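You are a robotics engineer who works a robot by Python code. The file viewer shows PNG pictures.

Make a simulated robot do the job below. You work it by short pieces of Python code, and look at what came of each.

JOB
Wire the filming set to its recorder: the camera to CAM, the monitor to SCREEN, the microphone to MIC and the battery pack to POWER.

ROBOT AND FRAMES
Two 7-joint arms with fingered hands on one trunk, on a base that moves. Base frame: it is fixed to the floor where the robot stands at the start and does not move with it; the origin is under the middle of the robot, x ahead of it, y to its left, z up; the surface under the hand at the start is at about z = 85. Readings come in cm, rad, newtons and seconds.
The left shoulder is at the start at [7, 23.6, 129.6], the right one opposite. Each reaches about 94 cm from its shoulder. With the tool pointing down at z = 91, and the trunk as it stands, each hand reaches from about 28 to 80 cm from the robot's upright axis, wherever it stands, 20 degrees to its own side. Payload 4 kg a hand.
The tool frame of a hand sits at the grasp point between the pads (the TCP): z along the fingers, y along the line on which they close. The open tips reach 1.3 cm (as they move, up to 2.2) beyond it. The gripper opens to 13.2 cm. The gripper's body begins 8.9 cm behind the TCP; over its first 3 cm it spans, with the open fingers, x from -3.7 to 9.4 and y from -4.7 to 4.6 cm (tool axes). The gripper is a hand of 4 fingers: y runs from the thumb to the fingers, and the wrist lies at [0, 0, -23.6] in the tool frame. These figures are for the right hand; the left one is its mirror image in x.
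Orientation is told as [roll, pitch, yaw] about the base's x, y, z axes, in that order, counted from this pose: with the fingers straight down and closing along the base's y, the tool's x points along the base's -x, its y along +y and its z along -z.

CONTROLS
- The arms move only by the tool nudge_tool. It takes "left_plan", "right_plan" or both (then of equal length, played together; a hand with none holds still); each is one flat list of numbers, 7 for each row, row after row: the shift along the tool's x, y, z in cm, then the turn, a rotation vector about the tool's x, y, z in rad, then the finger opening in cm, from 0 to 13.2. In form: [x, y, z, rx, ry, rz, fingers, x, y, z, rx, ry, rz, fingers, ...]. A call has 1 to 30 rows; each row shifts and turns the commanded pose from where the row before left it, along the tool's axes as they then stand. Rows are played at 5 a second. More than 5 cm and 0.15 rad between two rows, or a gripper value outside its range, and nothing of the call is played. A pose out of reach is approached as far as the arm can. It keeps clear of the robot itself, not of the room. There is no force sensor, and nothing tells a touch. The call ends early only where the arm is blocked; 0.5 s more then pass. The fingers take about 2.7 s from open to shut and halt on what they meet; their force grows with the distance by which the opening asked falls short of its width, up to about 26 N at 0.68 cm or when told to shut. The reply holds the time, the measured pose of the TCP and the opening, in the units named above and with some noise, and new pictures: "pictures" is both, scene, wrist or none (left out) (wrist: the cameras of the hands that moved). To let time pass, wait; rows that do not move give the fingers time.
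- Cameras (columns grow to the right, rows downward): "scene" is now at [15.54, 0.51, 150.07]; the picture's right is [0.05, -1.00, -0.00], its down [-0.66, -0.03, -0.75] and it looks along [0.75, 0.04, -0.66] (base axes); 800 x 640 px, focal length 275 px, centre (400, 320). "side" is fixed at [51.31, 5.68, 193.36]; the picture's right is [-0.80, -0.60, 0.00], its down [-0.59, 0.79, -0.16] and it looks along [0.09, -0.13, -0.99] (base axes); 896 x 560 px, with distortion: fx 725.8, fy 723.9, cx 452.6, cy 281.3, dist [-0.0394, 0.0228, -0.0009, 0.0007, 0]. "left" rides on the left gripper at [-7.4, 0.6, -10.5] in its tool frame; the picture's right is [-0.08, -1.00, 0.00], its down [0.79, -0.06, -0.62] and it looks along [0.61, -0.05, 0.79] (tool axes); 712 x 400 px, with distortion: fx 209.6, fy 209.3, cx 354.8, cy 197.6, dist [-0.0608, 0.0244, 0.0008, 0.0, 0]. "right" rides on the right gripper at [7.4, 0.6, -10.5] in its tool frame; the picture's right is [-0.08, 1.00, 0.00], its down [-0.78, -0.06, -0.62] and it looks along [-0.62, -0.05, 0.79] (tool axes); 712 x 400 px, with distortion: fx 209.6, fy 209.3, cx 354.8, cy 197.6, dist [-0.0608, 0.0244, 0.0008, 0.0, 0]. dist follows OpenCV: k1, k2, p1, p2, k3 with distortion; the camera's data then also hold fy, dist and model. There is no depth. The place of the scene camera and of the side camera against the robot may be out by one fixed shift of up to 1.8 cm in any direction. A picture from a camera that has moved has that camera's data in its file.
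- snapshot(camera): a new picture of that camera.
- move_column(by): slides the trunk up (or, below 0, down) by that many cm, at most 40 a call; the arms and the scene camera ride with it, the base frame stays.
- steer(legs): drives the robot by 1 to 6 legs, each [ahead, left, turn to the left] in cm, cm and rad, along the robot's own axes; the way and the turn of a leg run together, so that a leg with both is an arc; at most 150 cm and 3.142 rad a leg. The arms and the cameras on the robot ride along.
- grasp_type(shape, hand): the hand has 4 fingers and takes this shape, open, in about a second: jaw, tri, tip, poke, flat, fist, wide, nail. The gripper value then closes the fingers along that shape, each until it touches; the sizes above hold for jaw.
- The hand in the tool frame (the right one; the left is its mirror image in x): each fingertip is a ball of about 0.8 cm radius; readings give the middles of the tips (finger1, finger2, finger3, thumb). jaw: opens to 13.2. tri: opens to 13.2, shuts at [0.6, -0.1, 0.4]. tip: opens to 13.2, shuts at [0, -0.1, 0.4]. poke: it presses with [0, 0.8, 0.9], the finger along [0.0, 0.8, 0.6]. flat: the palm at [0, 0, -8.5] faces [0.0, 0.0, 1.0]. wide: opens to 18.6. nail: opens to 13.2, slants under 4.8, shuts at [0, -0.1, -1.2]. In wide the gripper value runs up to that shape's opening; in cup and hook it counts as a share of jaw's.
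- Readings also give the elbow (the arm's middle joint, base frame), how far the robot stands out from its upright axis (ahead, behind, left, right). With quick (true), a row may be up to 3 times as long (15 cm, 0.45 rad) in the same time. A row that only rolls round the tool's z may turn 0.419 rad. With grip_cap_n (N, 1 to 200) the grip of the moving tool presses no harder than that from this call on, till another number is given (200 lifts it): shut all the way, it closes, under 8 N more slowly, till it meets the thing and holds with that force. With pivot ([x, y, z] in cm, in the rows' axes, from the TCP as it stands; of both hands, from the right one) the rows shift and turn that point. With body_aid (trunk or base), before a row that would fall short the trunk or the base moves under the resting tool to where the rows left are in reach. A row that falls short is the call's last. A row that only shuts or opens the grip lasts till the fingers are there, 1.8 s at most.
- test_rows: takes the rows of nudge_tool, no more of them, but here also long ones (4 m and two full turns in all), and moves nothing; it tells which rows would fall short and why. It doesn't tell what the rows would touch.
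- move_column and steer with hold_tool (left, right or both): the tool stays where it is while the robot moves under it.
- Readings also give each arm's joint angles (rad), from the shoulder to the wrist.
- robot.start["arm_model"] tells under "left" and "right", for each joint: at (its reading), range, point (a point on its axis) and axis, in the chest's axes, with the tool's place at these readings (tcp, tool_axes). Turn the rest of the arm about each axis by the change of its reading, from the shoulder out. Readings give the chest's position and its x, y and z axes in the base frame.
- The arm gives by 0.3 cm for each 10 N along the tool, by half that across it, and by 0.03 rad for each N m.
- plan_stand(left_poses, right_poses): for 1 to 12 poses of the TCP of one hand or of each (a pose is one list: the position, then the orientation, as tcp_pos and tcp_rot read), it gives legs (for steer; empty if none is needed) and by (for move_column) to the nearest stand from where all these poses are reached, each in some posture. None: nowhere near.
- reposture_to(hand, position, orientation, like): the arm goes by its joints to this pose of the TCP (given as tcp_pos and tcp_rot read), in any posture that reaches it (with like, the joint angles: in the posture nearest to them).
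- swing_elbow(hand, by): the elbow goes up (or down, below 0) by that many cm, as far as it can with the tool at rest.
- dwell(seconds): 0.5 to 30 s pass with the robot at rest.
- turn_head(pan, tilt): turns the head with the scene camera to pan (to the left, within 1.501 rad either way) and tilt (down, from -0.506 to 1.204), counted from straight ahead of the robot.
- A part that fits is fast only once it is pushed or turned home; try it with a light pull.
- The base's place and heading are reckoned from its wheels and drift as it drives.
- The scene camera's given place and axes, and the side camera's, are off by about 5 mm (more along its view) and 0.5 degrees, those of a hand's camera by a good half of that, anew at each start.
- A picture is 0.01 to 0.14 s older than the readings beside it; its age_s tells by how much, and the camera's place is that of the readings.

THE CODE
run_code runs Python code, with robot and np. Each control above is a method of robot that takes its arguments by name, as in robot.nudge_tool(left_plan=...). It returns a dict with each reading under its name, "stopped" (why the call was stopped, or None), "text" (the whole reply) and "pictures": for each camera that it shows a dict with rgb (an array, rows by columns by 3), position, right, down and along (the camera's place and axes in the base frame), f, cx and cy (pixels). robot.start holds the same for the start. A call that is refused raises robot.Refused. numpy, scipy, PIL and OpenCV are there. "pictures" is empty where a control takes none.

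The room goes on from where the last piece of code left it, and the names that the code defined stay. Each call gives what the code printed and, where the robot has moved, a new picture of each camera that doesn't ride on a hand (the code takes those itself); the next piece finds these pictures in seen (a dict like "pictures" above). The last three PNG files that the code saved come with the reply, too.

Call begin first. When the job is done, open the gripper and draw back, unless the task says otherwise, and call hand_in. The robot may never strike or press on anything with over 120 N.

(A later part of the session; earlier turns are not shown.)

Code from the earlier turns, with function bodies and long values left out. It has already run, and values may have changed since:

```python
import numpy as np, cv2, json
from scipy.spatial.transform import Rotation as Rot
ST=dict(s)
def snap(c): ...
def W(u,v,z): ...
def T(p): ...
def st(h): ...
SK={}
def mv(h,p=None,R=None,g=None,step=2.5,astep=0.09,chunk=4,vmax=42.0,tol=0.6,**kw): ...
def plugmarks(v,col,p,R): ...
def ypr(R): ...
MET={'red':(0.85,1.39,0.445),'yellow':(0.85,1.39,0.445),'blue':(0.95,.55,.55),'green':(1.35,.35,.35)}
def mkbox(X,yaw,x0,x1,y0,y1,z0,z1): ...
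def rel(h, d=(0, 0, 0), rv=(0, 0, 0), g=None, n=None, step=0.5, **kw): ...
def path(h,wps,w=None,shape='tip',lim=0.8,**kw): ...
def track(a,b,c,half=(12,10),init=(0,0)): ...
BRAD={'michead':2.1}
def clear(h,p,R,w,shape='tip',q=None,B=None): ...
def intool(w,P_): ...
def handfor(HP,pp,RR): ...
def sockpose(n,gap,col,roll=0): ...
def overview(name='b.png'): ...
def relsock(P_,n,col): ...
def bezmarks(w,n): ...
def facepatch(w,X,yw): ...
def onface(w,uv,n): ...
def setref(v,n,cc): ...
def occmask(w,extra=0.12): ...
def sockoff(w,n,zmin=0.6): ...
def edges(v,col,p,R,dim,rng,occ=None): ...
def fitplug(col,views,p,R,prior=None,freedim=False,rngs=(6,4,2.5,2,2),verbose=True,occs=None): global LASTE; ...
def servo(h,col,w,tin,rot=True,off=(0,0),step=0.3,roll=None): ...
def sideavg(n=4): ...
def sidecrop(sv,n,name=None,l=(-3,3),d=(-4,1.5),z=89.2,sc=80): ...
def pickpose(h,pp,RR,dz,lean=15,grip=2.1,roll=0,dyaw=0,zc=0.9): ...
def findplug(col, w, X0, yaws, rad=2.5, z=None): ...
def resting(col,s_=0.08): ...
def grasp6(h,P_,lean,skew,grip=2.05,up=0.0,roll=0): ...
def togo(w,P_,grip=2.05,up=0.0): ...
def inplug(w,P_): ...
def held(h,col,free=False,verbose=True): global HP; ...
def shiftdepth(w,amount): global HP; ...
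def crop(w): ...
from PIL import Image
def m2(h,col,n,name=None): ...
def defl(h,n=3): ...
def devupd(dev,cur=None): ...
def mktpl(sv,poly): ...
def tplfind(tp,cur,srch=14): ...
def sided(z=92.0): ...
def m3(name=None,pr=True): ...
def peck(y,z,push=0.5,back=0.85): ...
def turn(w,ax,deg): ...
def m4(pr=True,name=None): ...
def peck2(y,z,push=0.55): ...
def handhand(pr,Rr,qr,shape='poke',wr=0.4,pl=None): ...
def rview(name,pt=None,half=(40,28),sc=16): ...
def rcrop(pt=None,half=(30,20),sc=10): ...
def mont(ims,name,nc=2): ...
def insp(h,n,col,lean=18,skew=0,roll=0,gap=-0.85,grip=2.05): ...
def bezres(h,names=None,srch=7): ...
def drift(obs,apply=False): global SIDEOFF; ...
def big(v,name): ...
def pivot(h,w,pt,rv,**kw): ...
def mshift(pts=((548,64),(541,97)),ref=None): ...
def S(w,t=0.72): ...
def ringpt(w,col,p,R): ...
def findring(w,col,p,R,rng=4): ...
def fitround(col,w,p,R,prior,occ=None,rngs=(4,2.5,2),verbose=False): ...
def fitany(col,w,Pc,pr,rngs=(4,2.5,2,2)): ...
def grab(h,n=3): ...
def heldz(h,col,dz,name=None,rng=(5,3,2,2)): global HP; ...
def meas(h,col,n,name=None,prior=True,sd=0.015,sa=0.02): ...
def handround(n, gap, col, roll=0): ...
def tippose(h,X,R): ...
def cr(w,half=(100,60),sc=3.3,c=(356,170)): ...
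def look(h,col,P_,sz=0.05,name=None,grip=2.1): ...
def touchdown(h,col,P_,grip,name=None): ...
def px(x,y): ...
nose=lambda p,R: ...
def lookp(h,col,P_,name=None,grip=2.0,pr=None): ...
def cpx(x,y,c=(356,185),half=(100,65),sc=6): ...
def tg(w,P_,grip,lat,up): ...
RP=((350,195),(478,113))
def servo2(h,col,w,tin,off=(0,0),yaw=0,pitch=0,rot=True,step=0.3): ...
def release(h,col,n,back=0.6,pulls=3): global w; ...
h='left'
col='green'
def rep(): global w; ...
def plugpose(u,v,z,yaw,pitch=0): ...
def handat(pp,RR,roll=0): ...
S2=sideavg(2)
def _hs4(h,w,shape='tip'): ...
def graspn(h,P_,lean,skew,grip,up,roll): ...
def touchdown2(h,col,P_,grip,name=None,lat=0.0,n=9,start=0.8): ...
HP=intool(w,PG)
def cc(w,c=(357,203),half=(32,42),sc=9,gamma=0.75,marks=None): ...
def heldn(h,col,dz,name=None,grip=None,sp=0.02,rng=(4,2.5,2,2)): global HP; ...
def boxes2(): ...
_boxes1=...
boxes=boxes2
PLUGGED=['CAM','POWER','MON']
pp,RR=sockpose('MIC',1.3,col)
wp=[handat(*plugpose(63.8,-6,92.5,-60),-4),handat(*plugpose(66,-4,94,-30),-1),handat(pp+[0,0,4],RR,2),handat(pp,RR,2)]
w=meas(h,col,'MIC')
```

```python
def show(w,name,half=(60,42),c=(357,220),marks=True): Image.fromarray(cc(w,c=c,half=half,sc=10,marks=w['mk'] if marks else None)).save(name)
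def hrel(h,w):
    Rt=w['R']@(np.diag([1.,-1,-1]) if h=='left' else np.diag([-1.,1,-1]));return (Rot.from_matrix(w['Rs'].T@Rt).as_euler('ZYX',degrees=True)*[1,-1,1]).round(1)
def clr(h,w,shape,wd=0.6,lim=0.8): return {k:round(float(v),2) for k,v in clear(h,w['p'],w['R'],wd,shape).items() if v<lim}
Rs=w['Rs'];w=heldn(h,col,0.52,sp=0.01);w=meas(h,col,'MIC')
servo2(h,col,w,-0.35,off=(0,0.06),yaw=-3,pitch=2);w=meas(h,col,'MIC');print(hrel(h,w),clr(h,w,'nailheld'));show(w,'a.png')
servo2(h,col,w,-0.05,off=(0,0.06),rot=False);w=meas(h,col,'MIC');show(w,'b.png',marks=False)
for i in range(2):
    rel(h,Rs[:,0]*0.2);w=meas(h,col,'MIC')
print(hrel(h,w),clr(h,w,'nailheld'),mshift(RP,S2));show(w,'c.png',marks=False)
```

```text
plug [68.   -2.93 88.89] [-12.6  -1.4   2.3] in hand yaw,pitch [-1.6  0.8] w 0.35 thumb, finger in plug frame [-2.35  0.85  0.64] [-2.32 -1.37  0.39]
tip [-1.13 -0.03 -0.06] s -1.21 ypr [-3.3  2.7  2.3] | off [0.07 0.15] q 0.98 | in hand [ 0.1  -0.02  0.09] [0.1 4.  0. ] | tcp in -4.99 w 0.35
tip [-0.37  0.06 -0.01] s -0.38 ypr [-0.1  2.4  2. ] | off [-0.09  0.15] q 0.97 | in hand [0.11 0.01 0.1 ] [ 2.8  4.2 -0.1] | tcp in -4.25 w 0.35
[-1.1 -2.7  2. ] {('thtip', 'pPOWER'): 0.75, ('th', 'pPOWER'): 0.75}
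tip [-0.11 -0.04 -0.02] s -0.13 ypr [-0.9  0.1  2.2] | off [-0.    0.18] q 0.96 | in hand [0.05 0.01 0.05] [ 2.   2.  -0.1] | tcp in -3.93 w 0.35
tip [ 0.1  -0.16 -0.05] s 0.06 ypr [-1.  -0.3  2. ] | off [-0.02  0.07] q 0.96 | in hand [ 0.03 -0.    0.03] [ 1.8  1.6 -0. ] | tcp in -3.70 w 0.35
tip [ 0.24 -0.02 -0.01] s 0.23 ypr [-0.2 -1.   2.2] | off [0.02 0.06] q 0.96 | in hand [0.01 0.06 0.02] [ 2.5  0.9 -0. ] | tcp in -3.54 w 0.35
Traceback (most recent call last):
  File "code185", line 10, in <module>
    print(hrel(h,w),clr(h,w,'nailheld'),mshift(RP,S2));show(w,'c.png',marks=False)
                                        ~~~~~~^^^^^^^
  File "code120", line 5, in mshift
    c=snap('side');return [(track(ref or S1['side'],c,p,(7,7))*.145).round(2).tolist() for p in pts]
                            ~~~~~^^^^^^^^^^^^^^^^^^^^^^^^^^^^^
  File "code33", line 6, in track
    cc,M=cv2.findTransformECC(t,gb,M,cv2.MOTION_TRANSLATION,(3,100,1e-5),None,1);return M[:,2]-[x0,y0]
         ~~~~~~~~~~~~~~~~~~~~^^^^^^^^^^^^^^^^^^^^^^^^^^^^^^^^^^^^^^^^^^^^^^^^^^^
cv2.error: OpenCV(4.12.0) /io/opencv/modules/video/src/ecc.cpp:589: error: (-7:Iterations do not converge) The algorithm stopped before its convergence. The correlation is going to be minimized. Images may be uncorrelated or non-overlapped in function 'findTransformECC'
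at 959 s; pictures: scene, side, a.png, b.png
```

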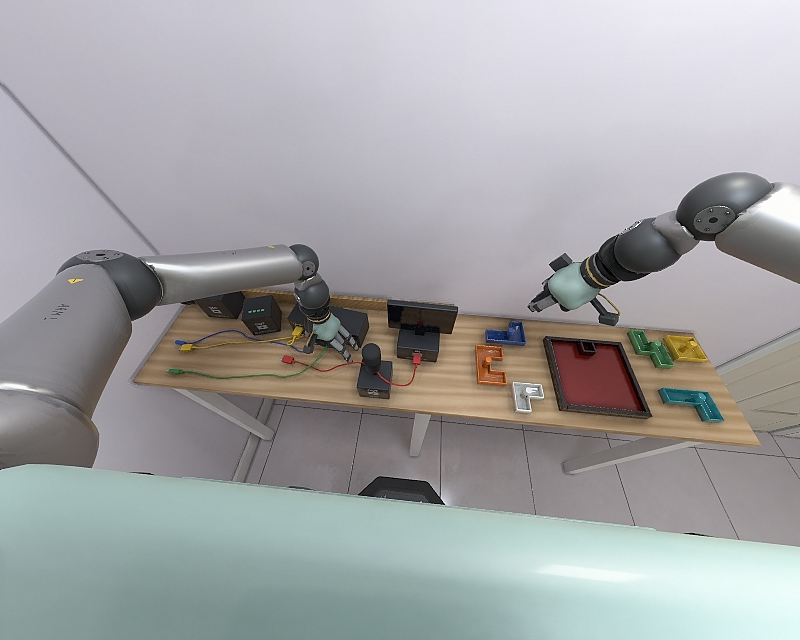

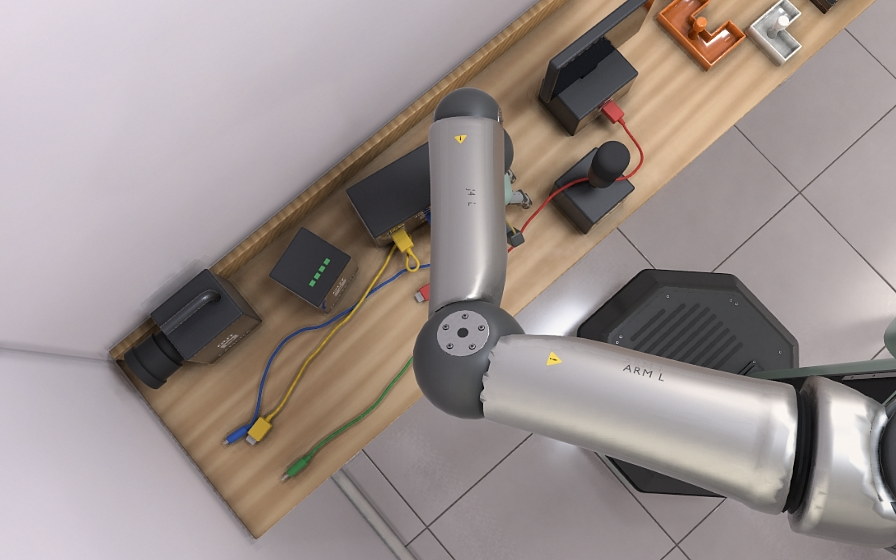

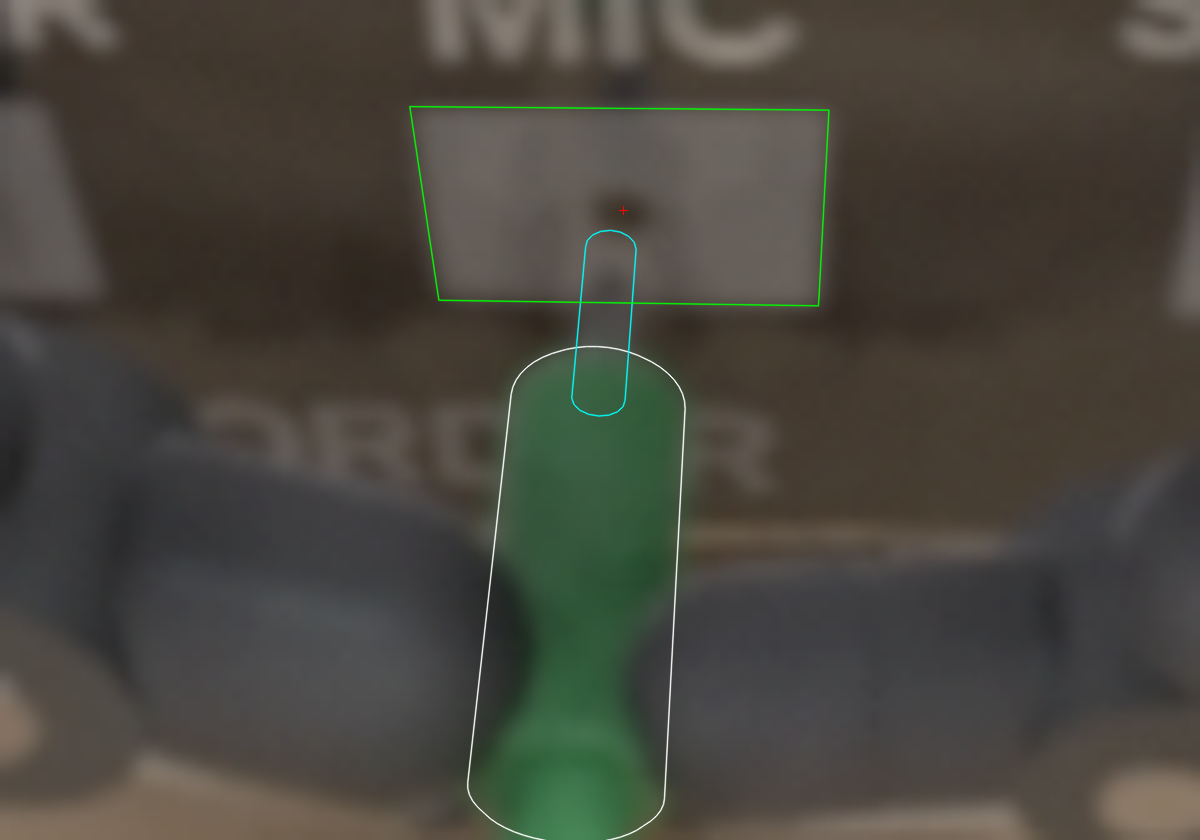

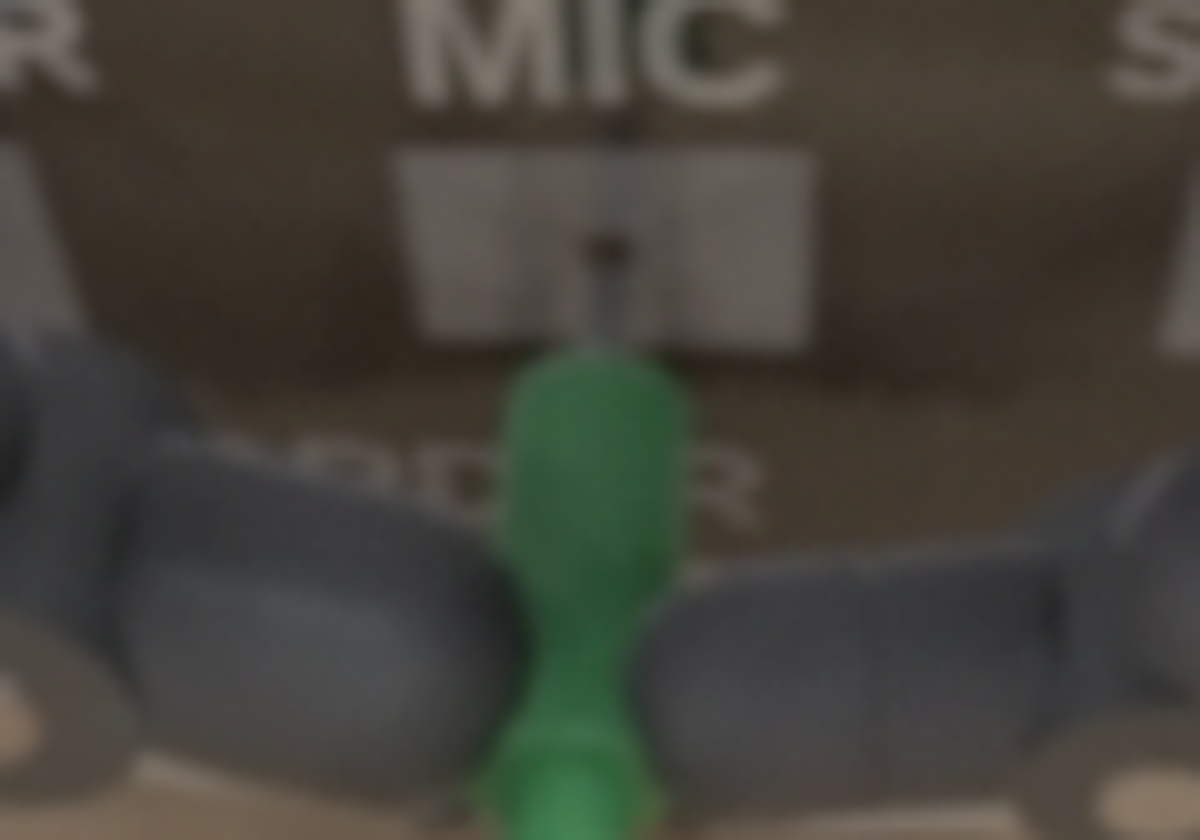

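```python
print(hrel(h,w),clr(h,w,'nailheld'));show(w,'a.png',marks=False)
def gpt(w): P_=w['P'];m=(w['tips'][1]+w['tips'][3])/2;return P_[0]+P_[1][:,0]*((m-P_[0])@P_[1][:,0])
def turnin(h,w,yaw,pitch,adv=0):
    Rs=w['Rs'];rv=Rs@np.radians([0,-pitch,yaw]);Q=Rot.from_rotvec(rv).as_matrix()
    return rel(h,(Q-np.eye(3))@(w['p']-gpt(w))+Rs[:,0]*adv,rv,n=2)
turnin(h,w,-1.5,1.5,0.2);w=meas(h,col,'MIC');print(hrel(h,w),clr(h,w,'nailheld'))
turnin(h,w,-2,2,0.2);w=meas(h,col,'MIC');print(hrel(h,w),clr(h,w,'nailheld'));show(w,'b.png',marks=False);big(w,'c.png')
```

```text
[-1.1 -2.7  2.1] {('f3', 'rec'): 0.13}
tip [ 0.4  -0.03 -0.08] s 0.32 ypr [-1.2 -1.1  2.4] | off [0.   0.32] q 0.96 | in hand [-0.02  0.1  -0.01] [ 3.2 -0.6 -0. ] | tcp in -3.34 w 0.35
[-2.9 -1.4  2.3] {('f3', 'rec'): 0.23}
tip [ 0.57 -0.09 -0.11] s 0.46 ypr [-4.4  1.   2.3] | off [0.   0.32] q 0.94 | in hand [-0.05  0.11 -0.04] [ 1.9 -0.7  0. ] | tcp in -3.12 w 0.34
[-4.8  0.9  2.2] {('f3', 'rec'): 0.37, ('thtip', 'pPOWER'): 0.74, ('th', 'pPOWER'): 0.74}
at 961 s; pictures: scene, side, a.png, b.png, c.png
```

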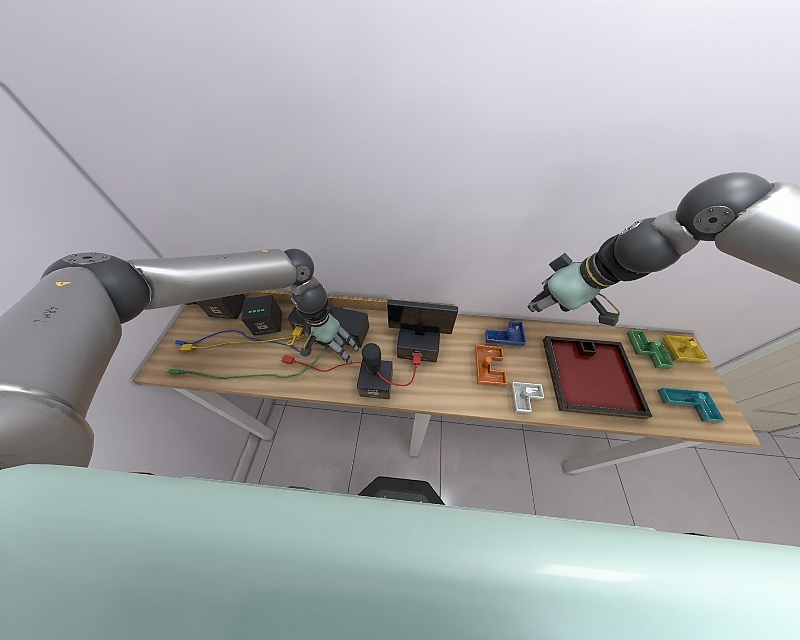

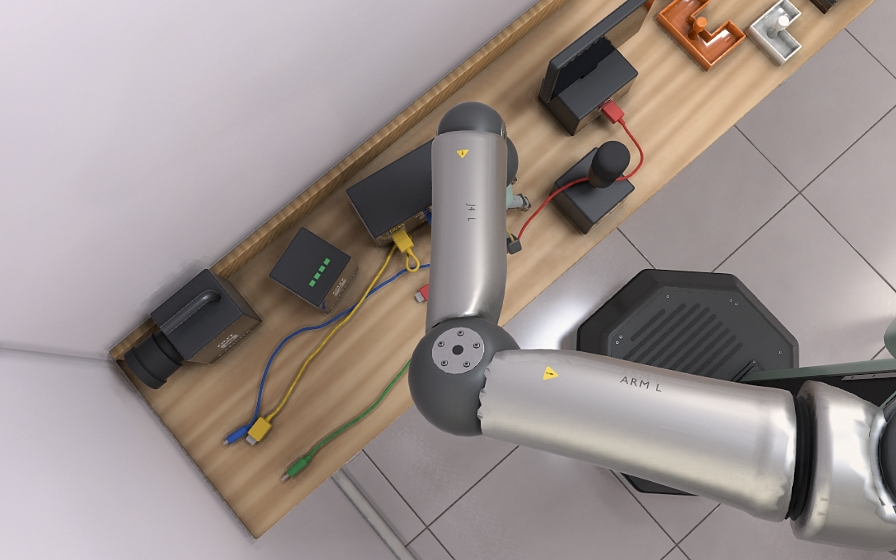

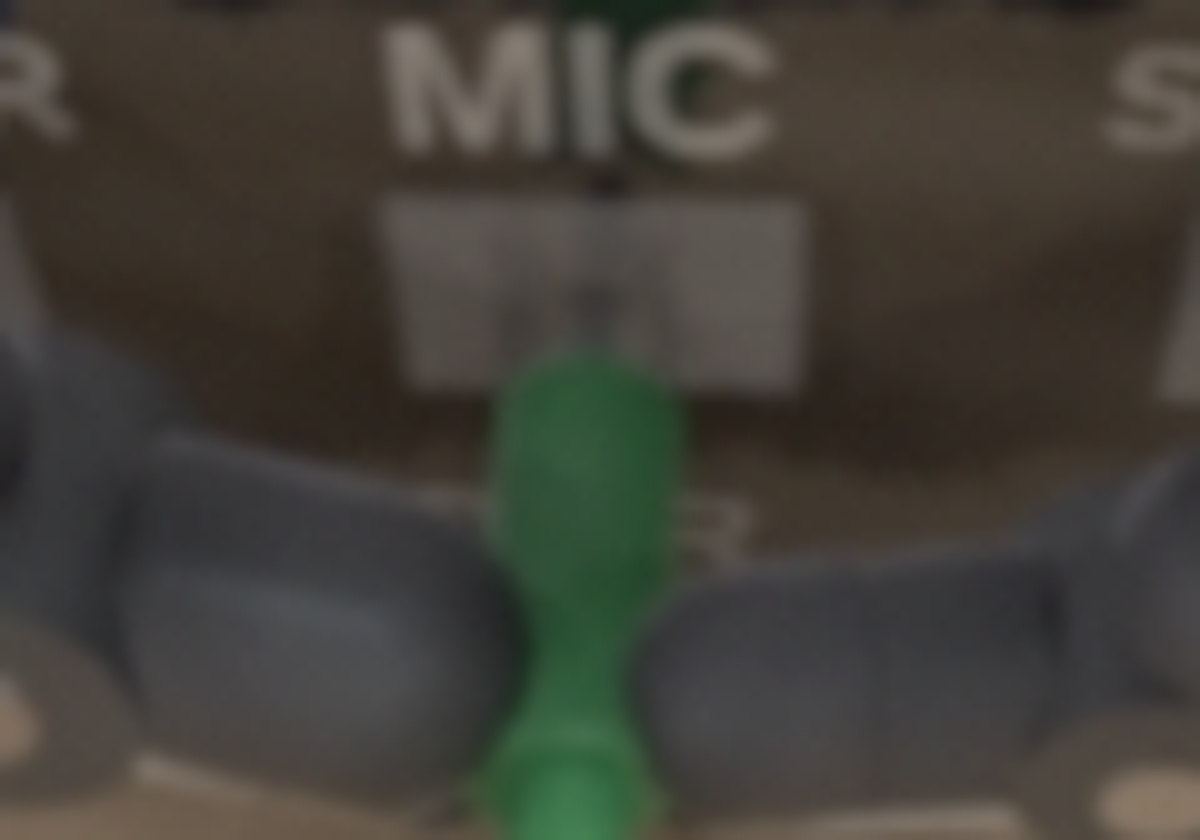

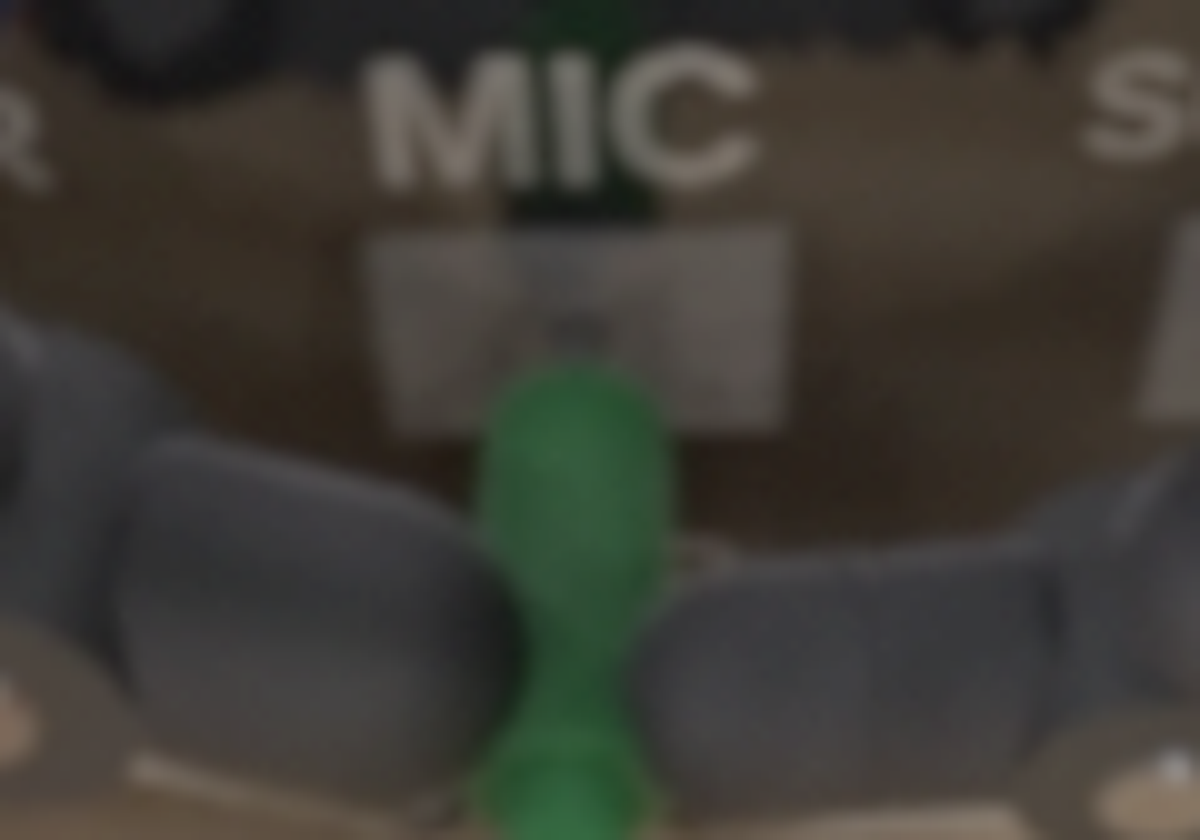

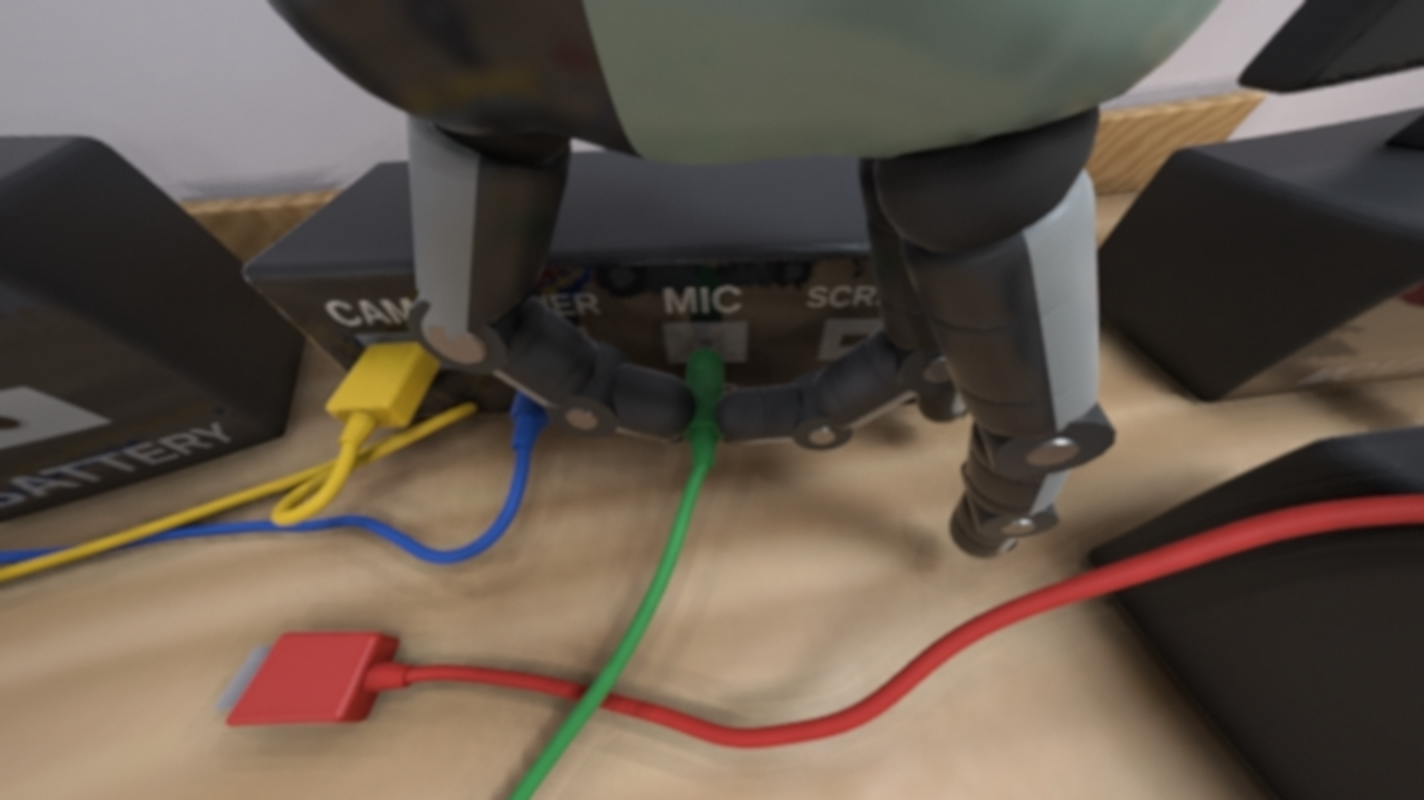

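```python
def pinchoff(h,w,n):
    g=gpt(w);return w['Rs'].T@(g-(w['P'][0]+w['P'][1][:,0]*MET[col][0]))+w['d']
def turnin(h,w,yaw,pitch,adv=0,fix=0.7,n='MIC'):
    Rs=w['Rs'];rv=Rs@np.radians([0,-pitch,yaw]);Q=Rot.from_rotvec(rv).as_matrix();o=pinchoff(h,w,n)
    return rel(h,(Q-np.eye(3))@(w['p']-gpt(w))+Rs@np.array([adv,-fix*o[1],-fix*0.5*o[2]]),rv,n=2)
def msh(pts,ref):
    c=snap('side');o=[]
    for p in pts:
        try:o.append((track(ref,c,p,(7,7))*.145).round(2).tolist())
        except Exception: o.append(None)
    return o
print(RP,pinchoff(h,w,'MIC').round(2),msh(RP,S2))
for i in range(2):
    turnin(h,w,-1.7,2.2,0.18);w=meas(h,col,'MIC');print(hrel(h,w),clr(h,w,'nailheld'),pinchoff(h,w,'MIC').round(2),msh(RP,S2))
show(w,'a.png',marks=False);big(w,'c.png')
```

```text
((350, 195), (478, 113)) [-3.03  0.19 -0.17] [[0.06, -0.01], None]
tip [ 0.66 -0.17  0.03] s 0.70 ypr [-5.6 -0.2  2.5] | off [0.06 0.24] q 0.94 | in hand [-0.12  0.17 -0.12] [ 2.4 -4.   0.1] | tcp in -2.93 w 0.3
[-6.5  2.9  2.4] {('f3', 'rec'): 0.54, ('thtip', 'pPOWER'): 0.8, ('th', 'pPOWER'): 0.8} [-2.92  0.18  0.05] [[0.05, -0.01], [-2.21, -0.26]]
tip [ 0.7  -0.17  0.09] s 0.81 ypr [-3.7  0.6  2.5] | off [-0.14  0.22] q 0.95 | in hand [-0.14  0.31 -0.17] [ 5.6 -5.4  0.4] | tcp in -2.85 w 0.29
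[-8.   5.   2.5] {('f3', 'rec'): 0.76} [-2.91  0.07  0.05] [[0.04, -0.0], [0.0, -0.05]]
at 964 s; pictures: scene, side, a.png, c.png
```

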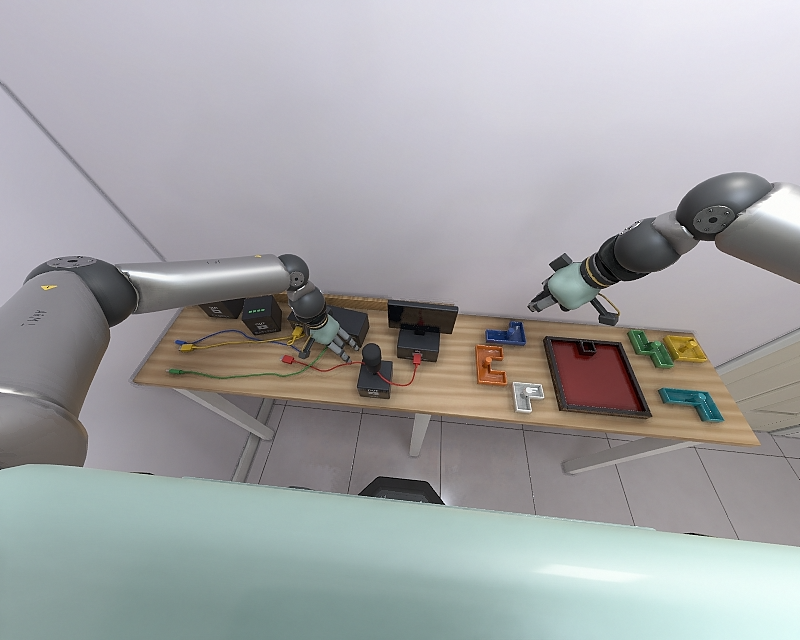

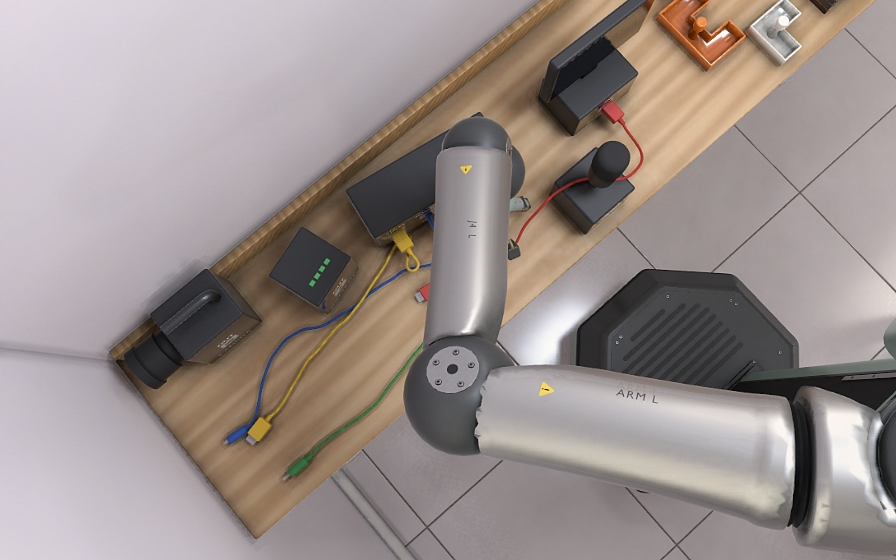

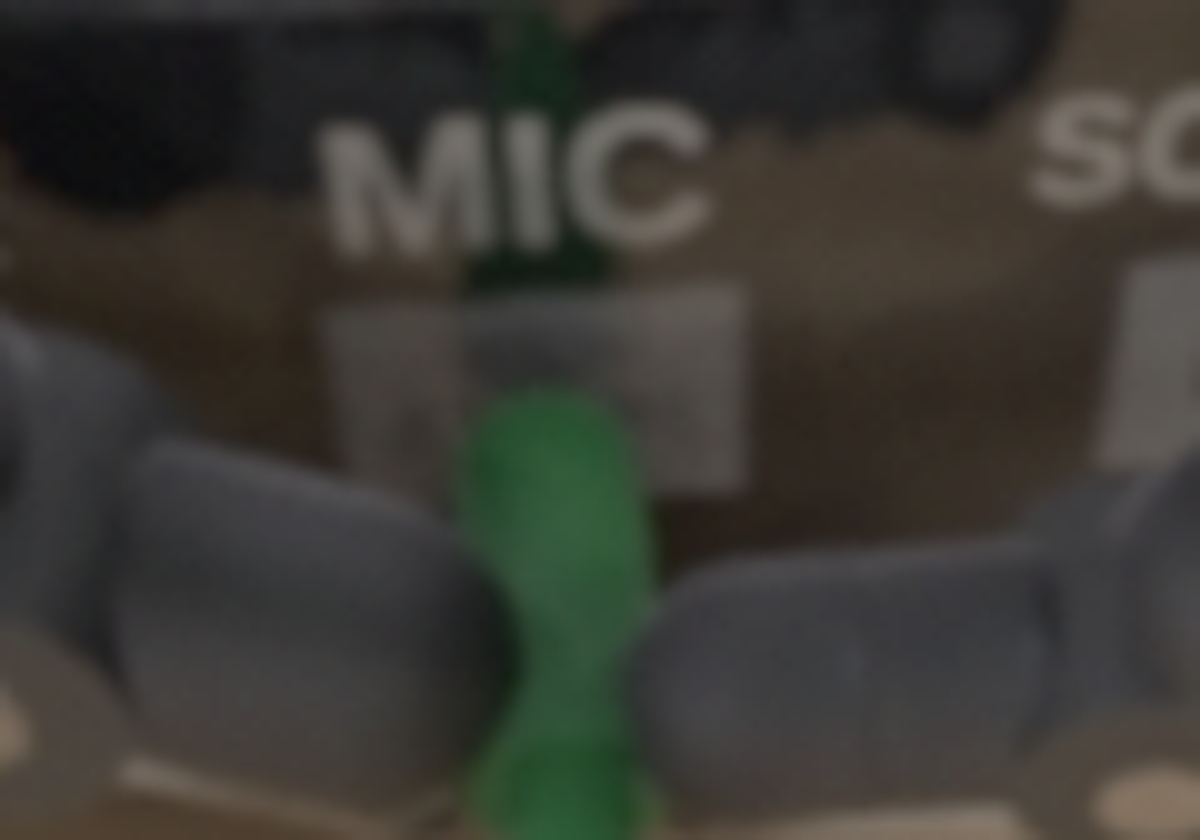

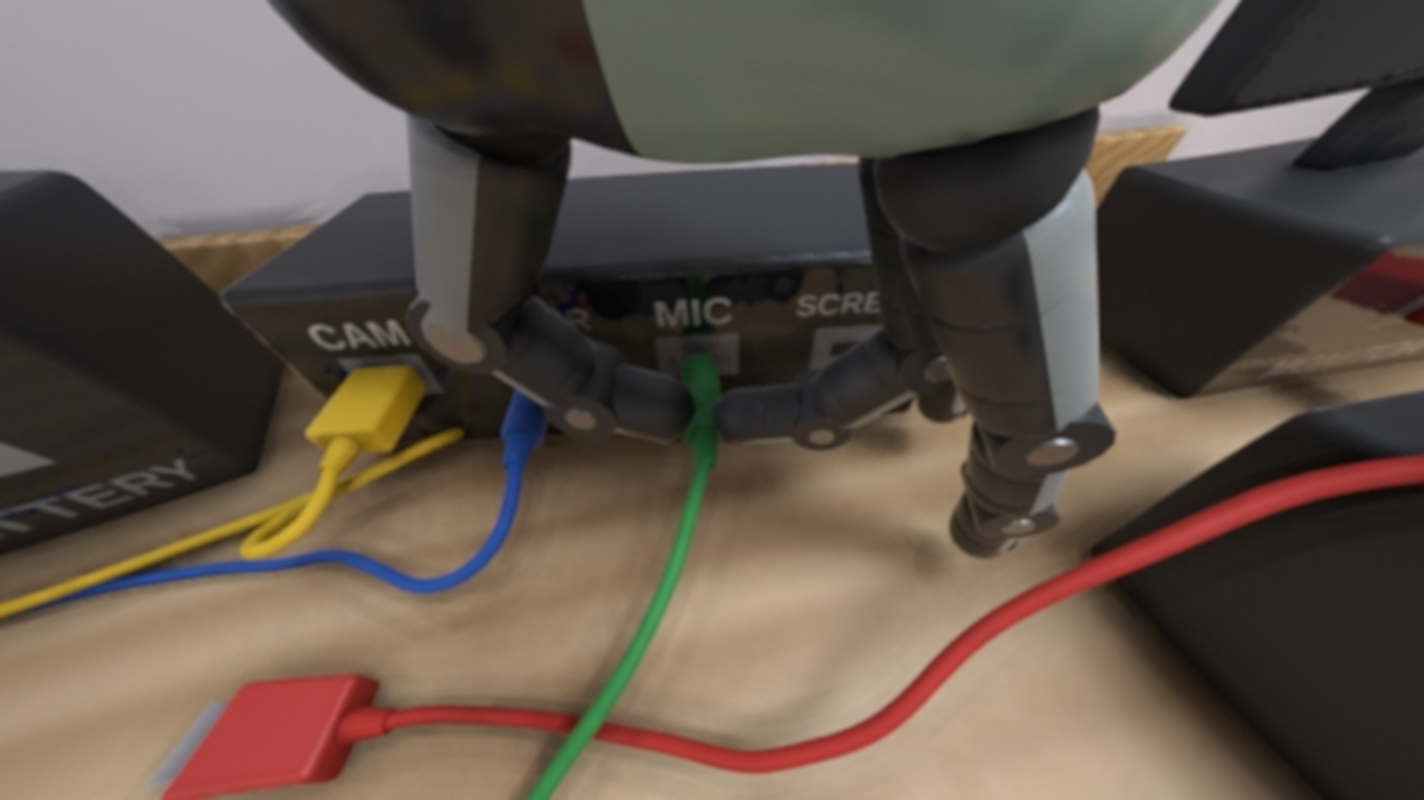

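```python
HP=intool(w,w['P'])
rel(h,(0,0,0),g=0.0,n=3,grip_cap_n=22)
w=meas(h,col,'MIC');s0=w['s']
tot=0
for i in range(7):
    o=pinchoff(h,w,'MIC');rel(h,Rs@np.array([0.18,-0.5*o[1],0]));tot+=0.18;w=meas(h,col,'MIC');m=msh(RP,S2);print('  cmd %.2f'%tot,clr(h,w,'nailheld',lim=0.5),pinchoff(h,w,'MIC').round(2),m)
    if w['s']>1.24 or ST['left_width']<0.1 or (m[0] and np.linalg.norm(m[0])>0.2): break
show(w,'a.png',marks=False);big(w,'c.png')
```

```text
tip [ 0.7  -0.16  0.07] s 0.78 ypr [-4.4  0.2  2.6] | off [-0.14  0.21] q 0.95 | in hand [-0.01 -0.01 -0.01] [-0.7 -0.3 -0. ] | tcp in -2.84 w 0.18
tip [ 0.71 -0.17  0.11] s 0.84 ypr [-4.5  1.1  2.5] | off [-0.01  0.09] q 0.94 | in hand [ 0.   -0.02  0.  ] [-0.8  0.5  0. ] | tcp in -2.84 w 0.18
  cmd 0.18 {} [-2.88  0.12  0.04] [[0.04, -0.0], [0.01, -0.05]]
tip [ 0.75 -0.03  0.17] s 0.95 ypr [0.1 2.1 2.5] | off [-0.06  0.1 ] q 0.95 | in hand [0.02 0.02 0.03] [ 3.8  1.5 -0.1] | tcp in -2.82 w 0.21
  cmd 0.36 {} [-2.88 -0.03  0.04] [[0.04, 0.0], [0.01, -0.04]]
tip [ 0.82 -0.03  0.16] s 1.01 ypr [0.2 1.7 2.5] | off [-0.01  0.12] q 0.95 | in hand [0.02 0.02 0.02] [ 4.   1.1 -0.1] | tcp in -2.75 w 0.19
  cmd 0.54 {} [-2.81 -0.04  0.05] [[0.07, 0.01], [-0.01, -0.07]]
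tip [ 1.1  -0.14 -0.05] s 1.04 ypr [-4.2  2.8  2.7] | off [-0.23  0.39] q 0.95 | in hand [ 0.03 -0.02  0.03] [-0.3  2.3  0. ] | tcp in -2.47 w 0.23
  cmd 0.72 {('f3', 'rec'): 0.39} [-2.51  0.13 -0.23] [[0.09, 0.02], [-0.06, -0.17]]
tip [ 1.37 -0.13 -0.06] s 1.30 ypr [-4.3  2.   2.7] | off [-0.16  0.21] q 0.94 | in hand [ 0.03 -0.04  0.03] [-0.7  1.5  0. ] | tcp in -2.20 w 0.17
  cmd 0.90 {('f3', 'rec'): 0.07} [-2.21  0.14 -0.19] [[0.11, 0.03], [-0.17, -0.29]]
at 971 s; pictures: scene, side, a.png, c.png
```

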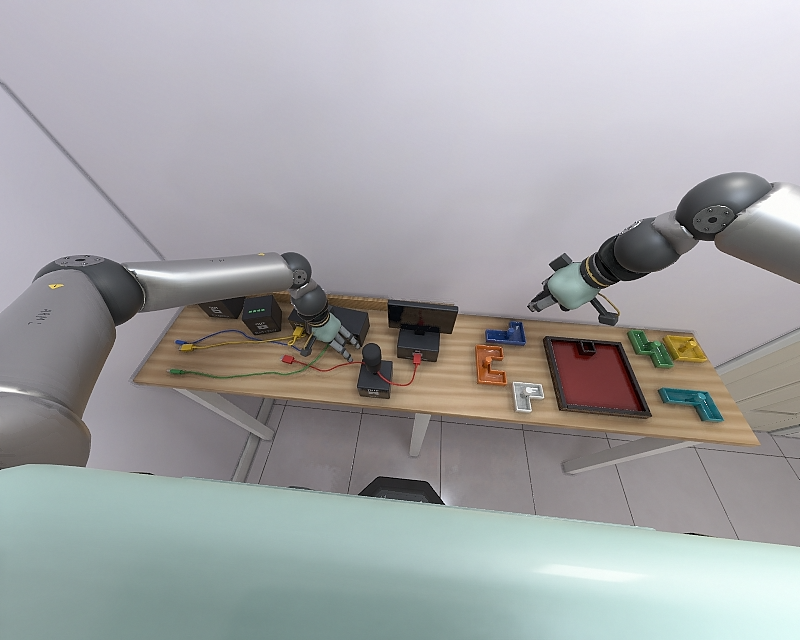

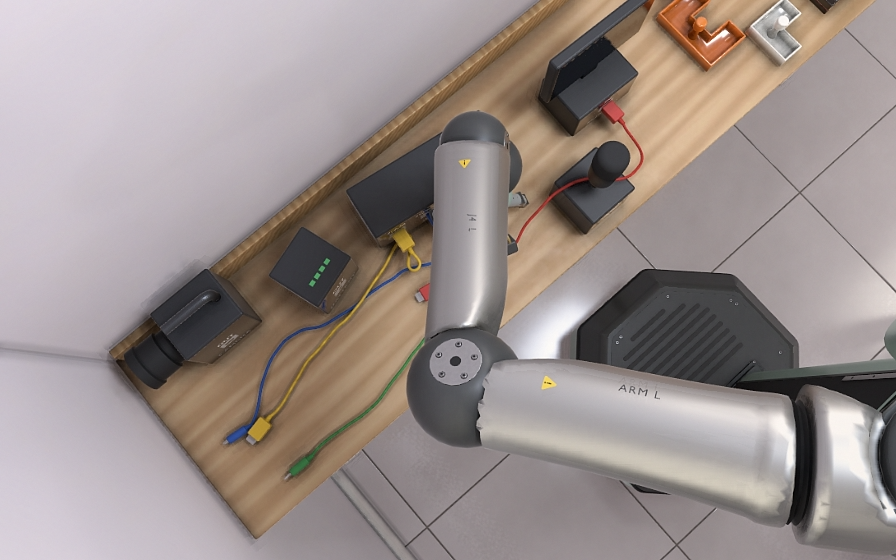

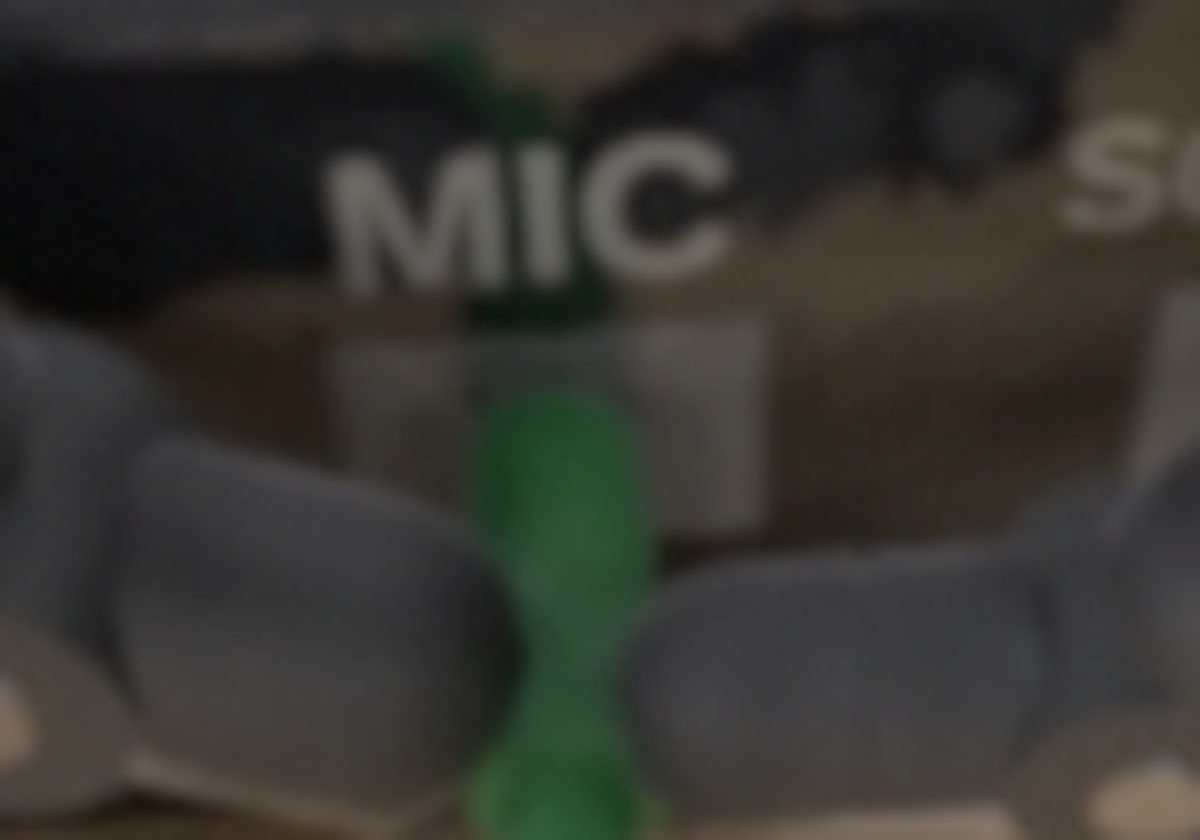

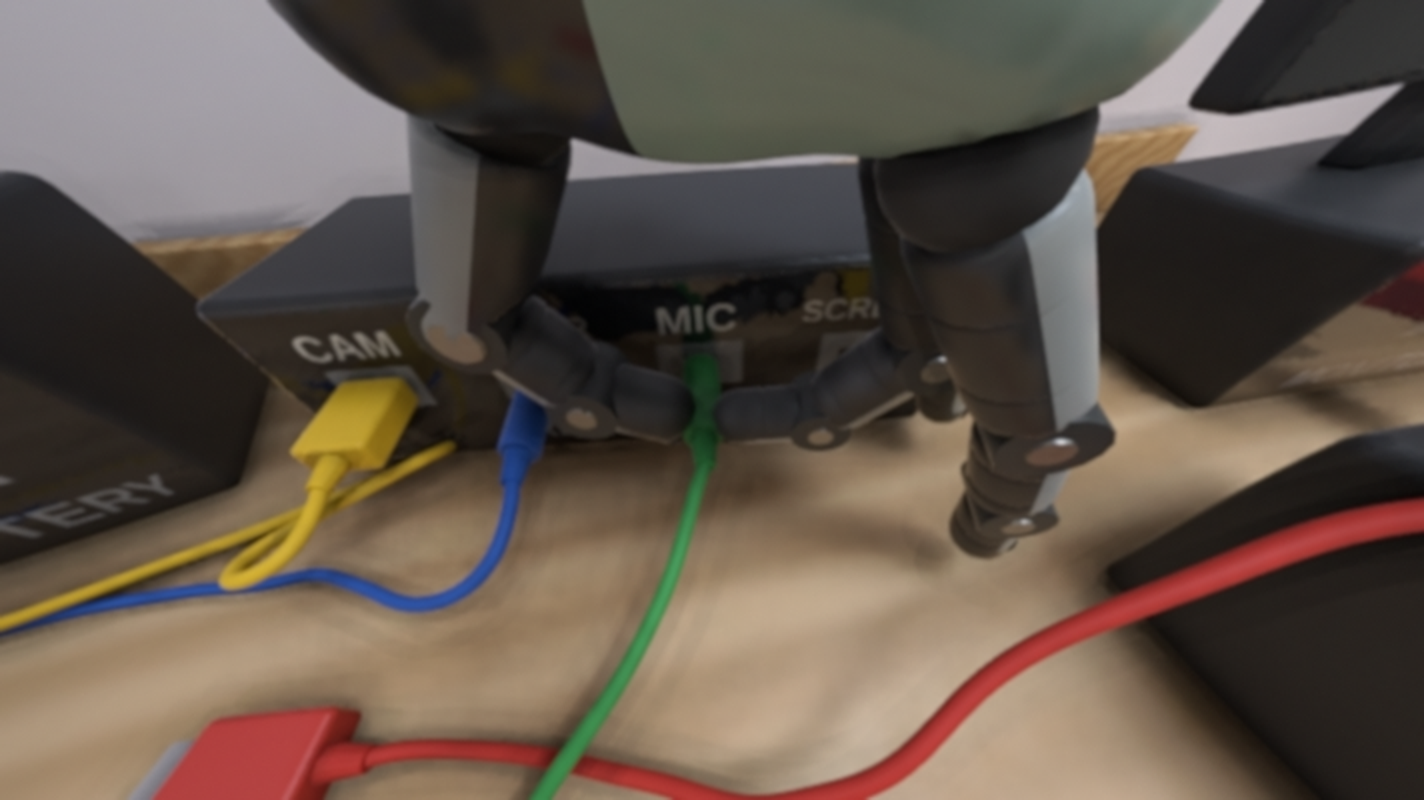

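```python
rel(h,Rs[:,0]*0.12);w=meas(h,col,'MIC');print(msh(RP,S2));show(w,'a.png',marks=False)
release(h,col,'MIC',back=0.55,pulls=3);show(w,'b.png',marks=False);print(msh(RP,S2))
```

```text
tip [ 1.46 -0.13 -0.02] s 1.43 ypr [-4.3  3.9  2.8] | off [-0.17  0.22] q 0.94 | in hand [ 0.06 -0.04  0.07] [-0.6  3.5  0. ] | tcp in -2.14 w 0.17
[[0.12, 0.03], [-0.23, -0.31]]
tip [ 1.51 -0.13 -0.1 ] s 1.39 ypr [-3.5  1.9  2.6] | off [-0.28  0.35] q 0.94 | in hand [ 0.03 -0.    0.03] [ 0.2  1.1 -0. ] | tcp in -2.06 w 0.15
tip [ 1.38 -0.13  0.04] s 1.43 ypr [-1.8  2.4  2.5] | off [-0.23  0.24] q 0.94 | in hand [0.05 0.1  0.04] [ 2.2  1.4 -0. ] | tcp in -2.21 w 0.31
tip [ 1.27 -0.15  0.  ] s 1.27 ypr [-3.   0.3  2.5] | off [-0.17  0.39] q 0.94 | in hand [0.1  0.07 0.03] [ 0.8 -0.6  0. ] | tcp in -2.37 w 0.33
tip [ 0.52 -0.26  0.76] s 1.44 ypr [-4.9  6.1  2.6] | off [-0.29  0.29] q 0.94 | in hand [-0.08  0.    0.52] [-0.8  5.3  0. ] | tcp in -2.93 w 0.36
[[0.11, 0.03], [-0.14, -0.28]]
at 977 s; pictures: scene, side, a.png, b.png
```

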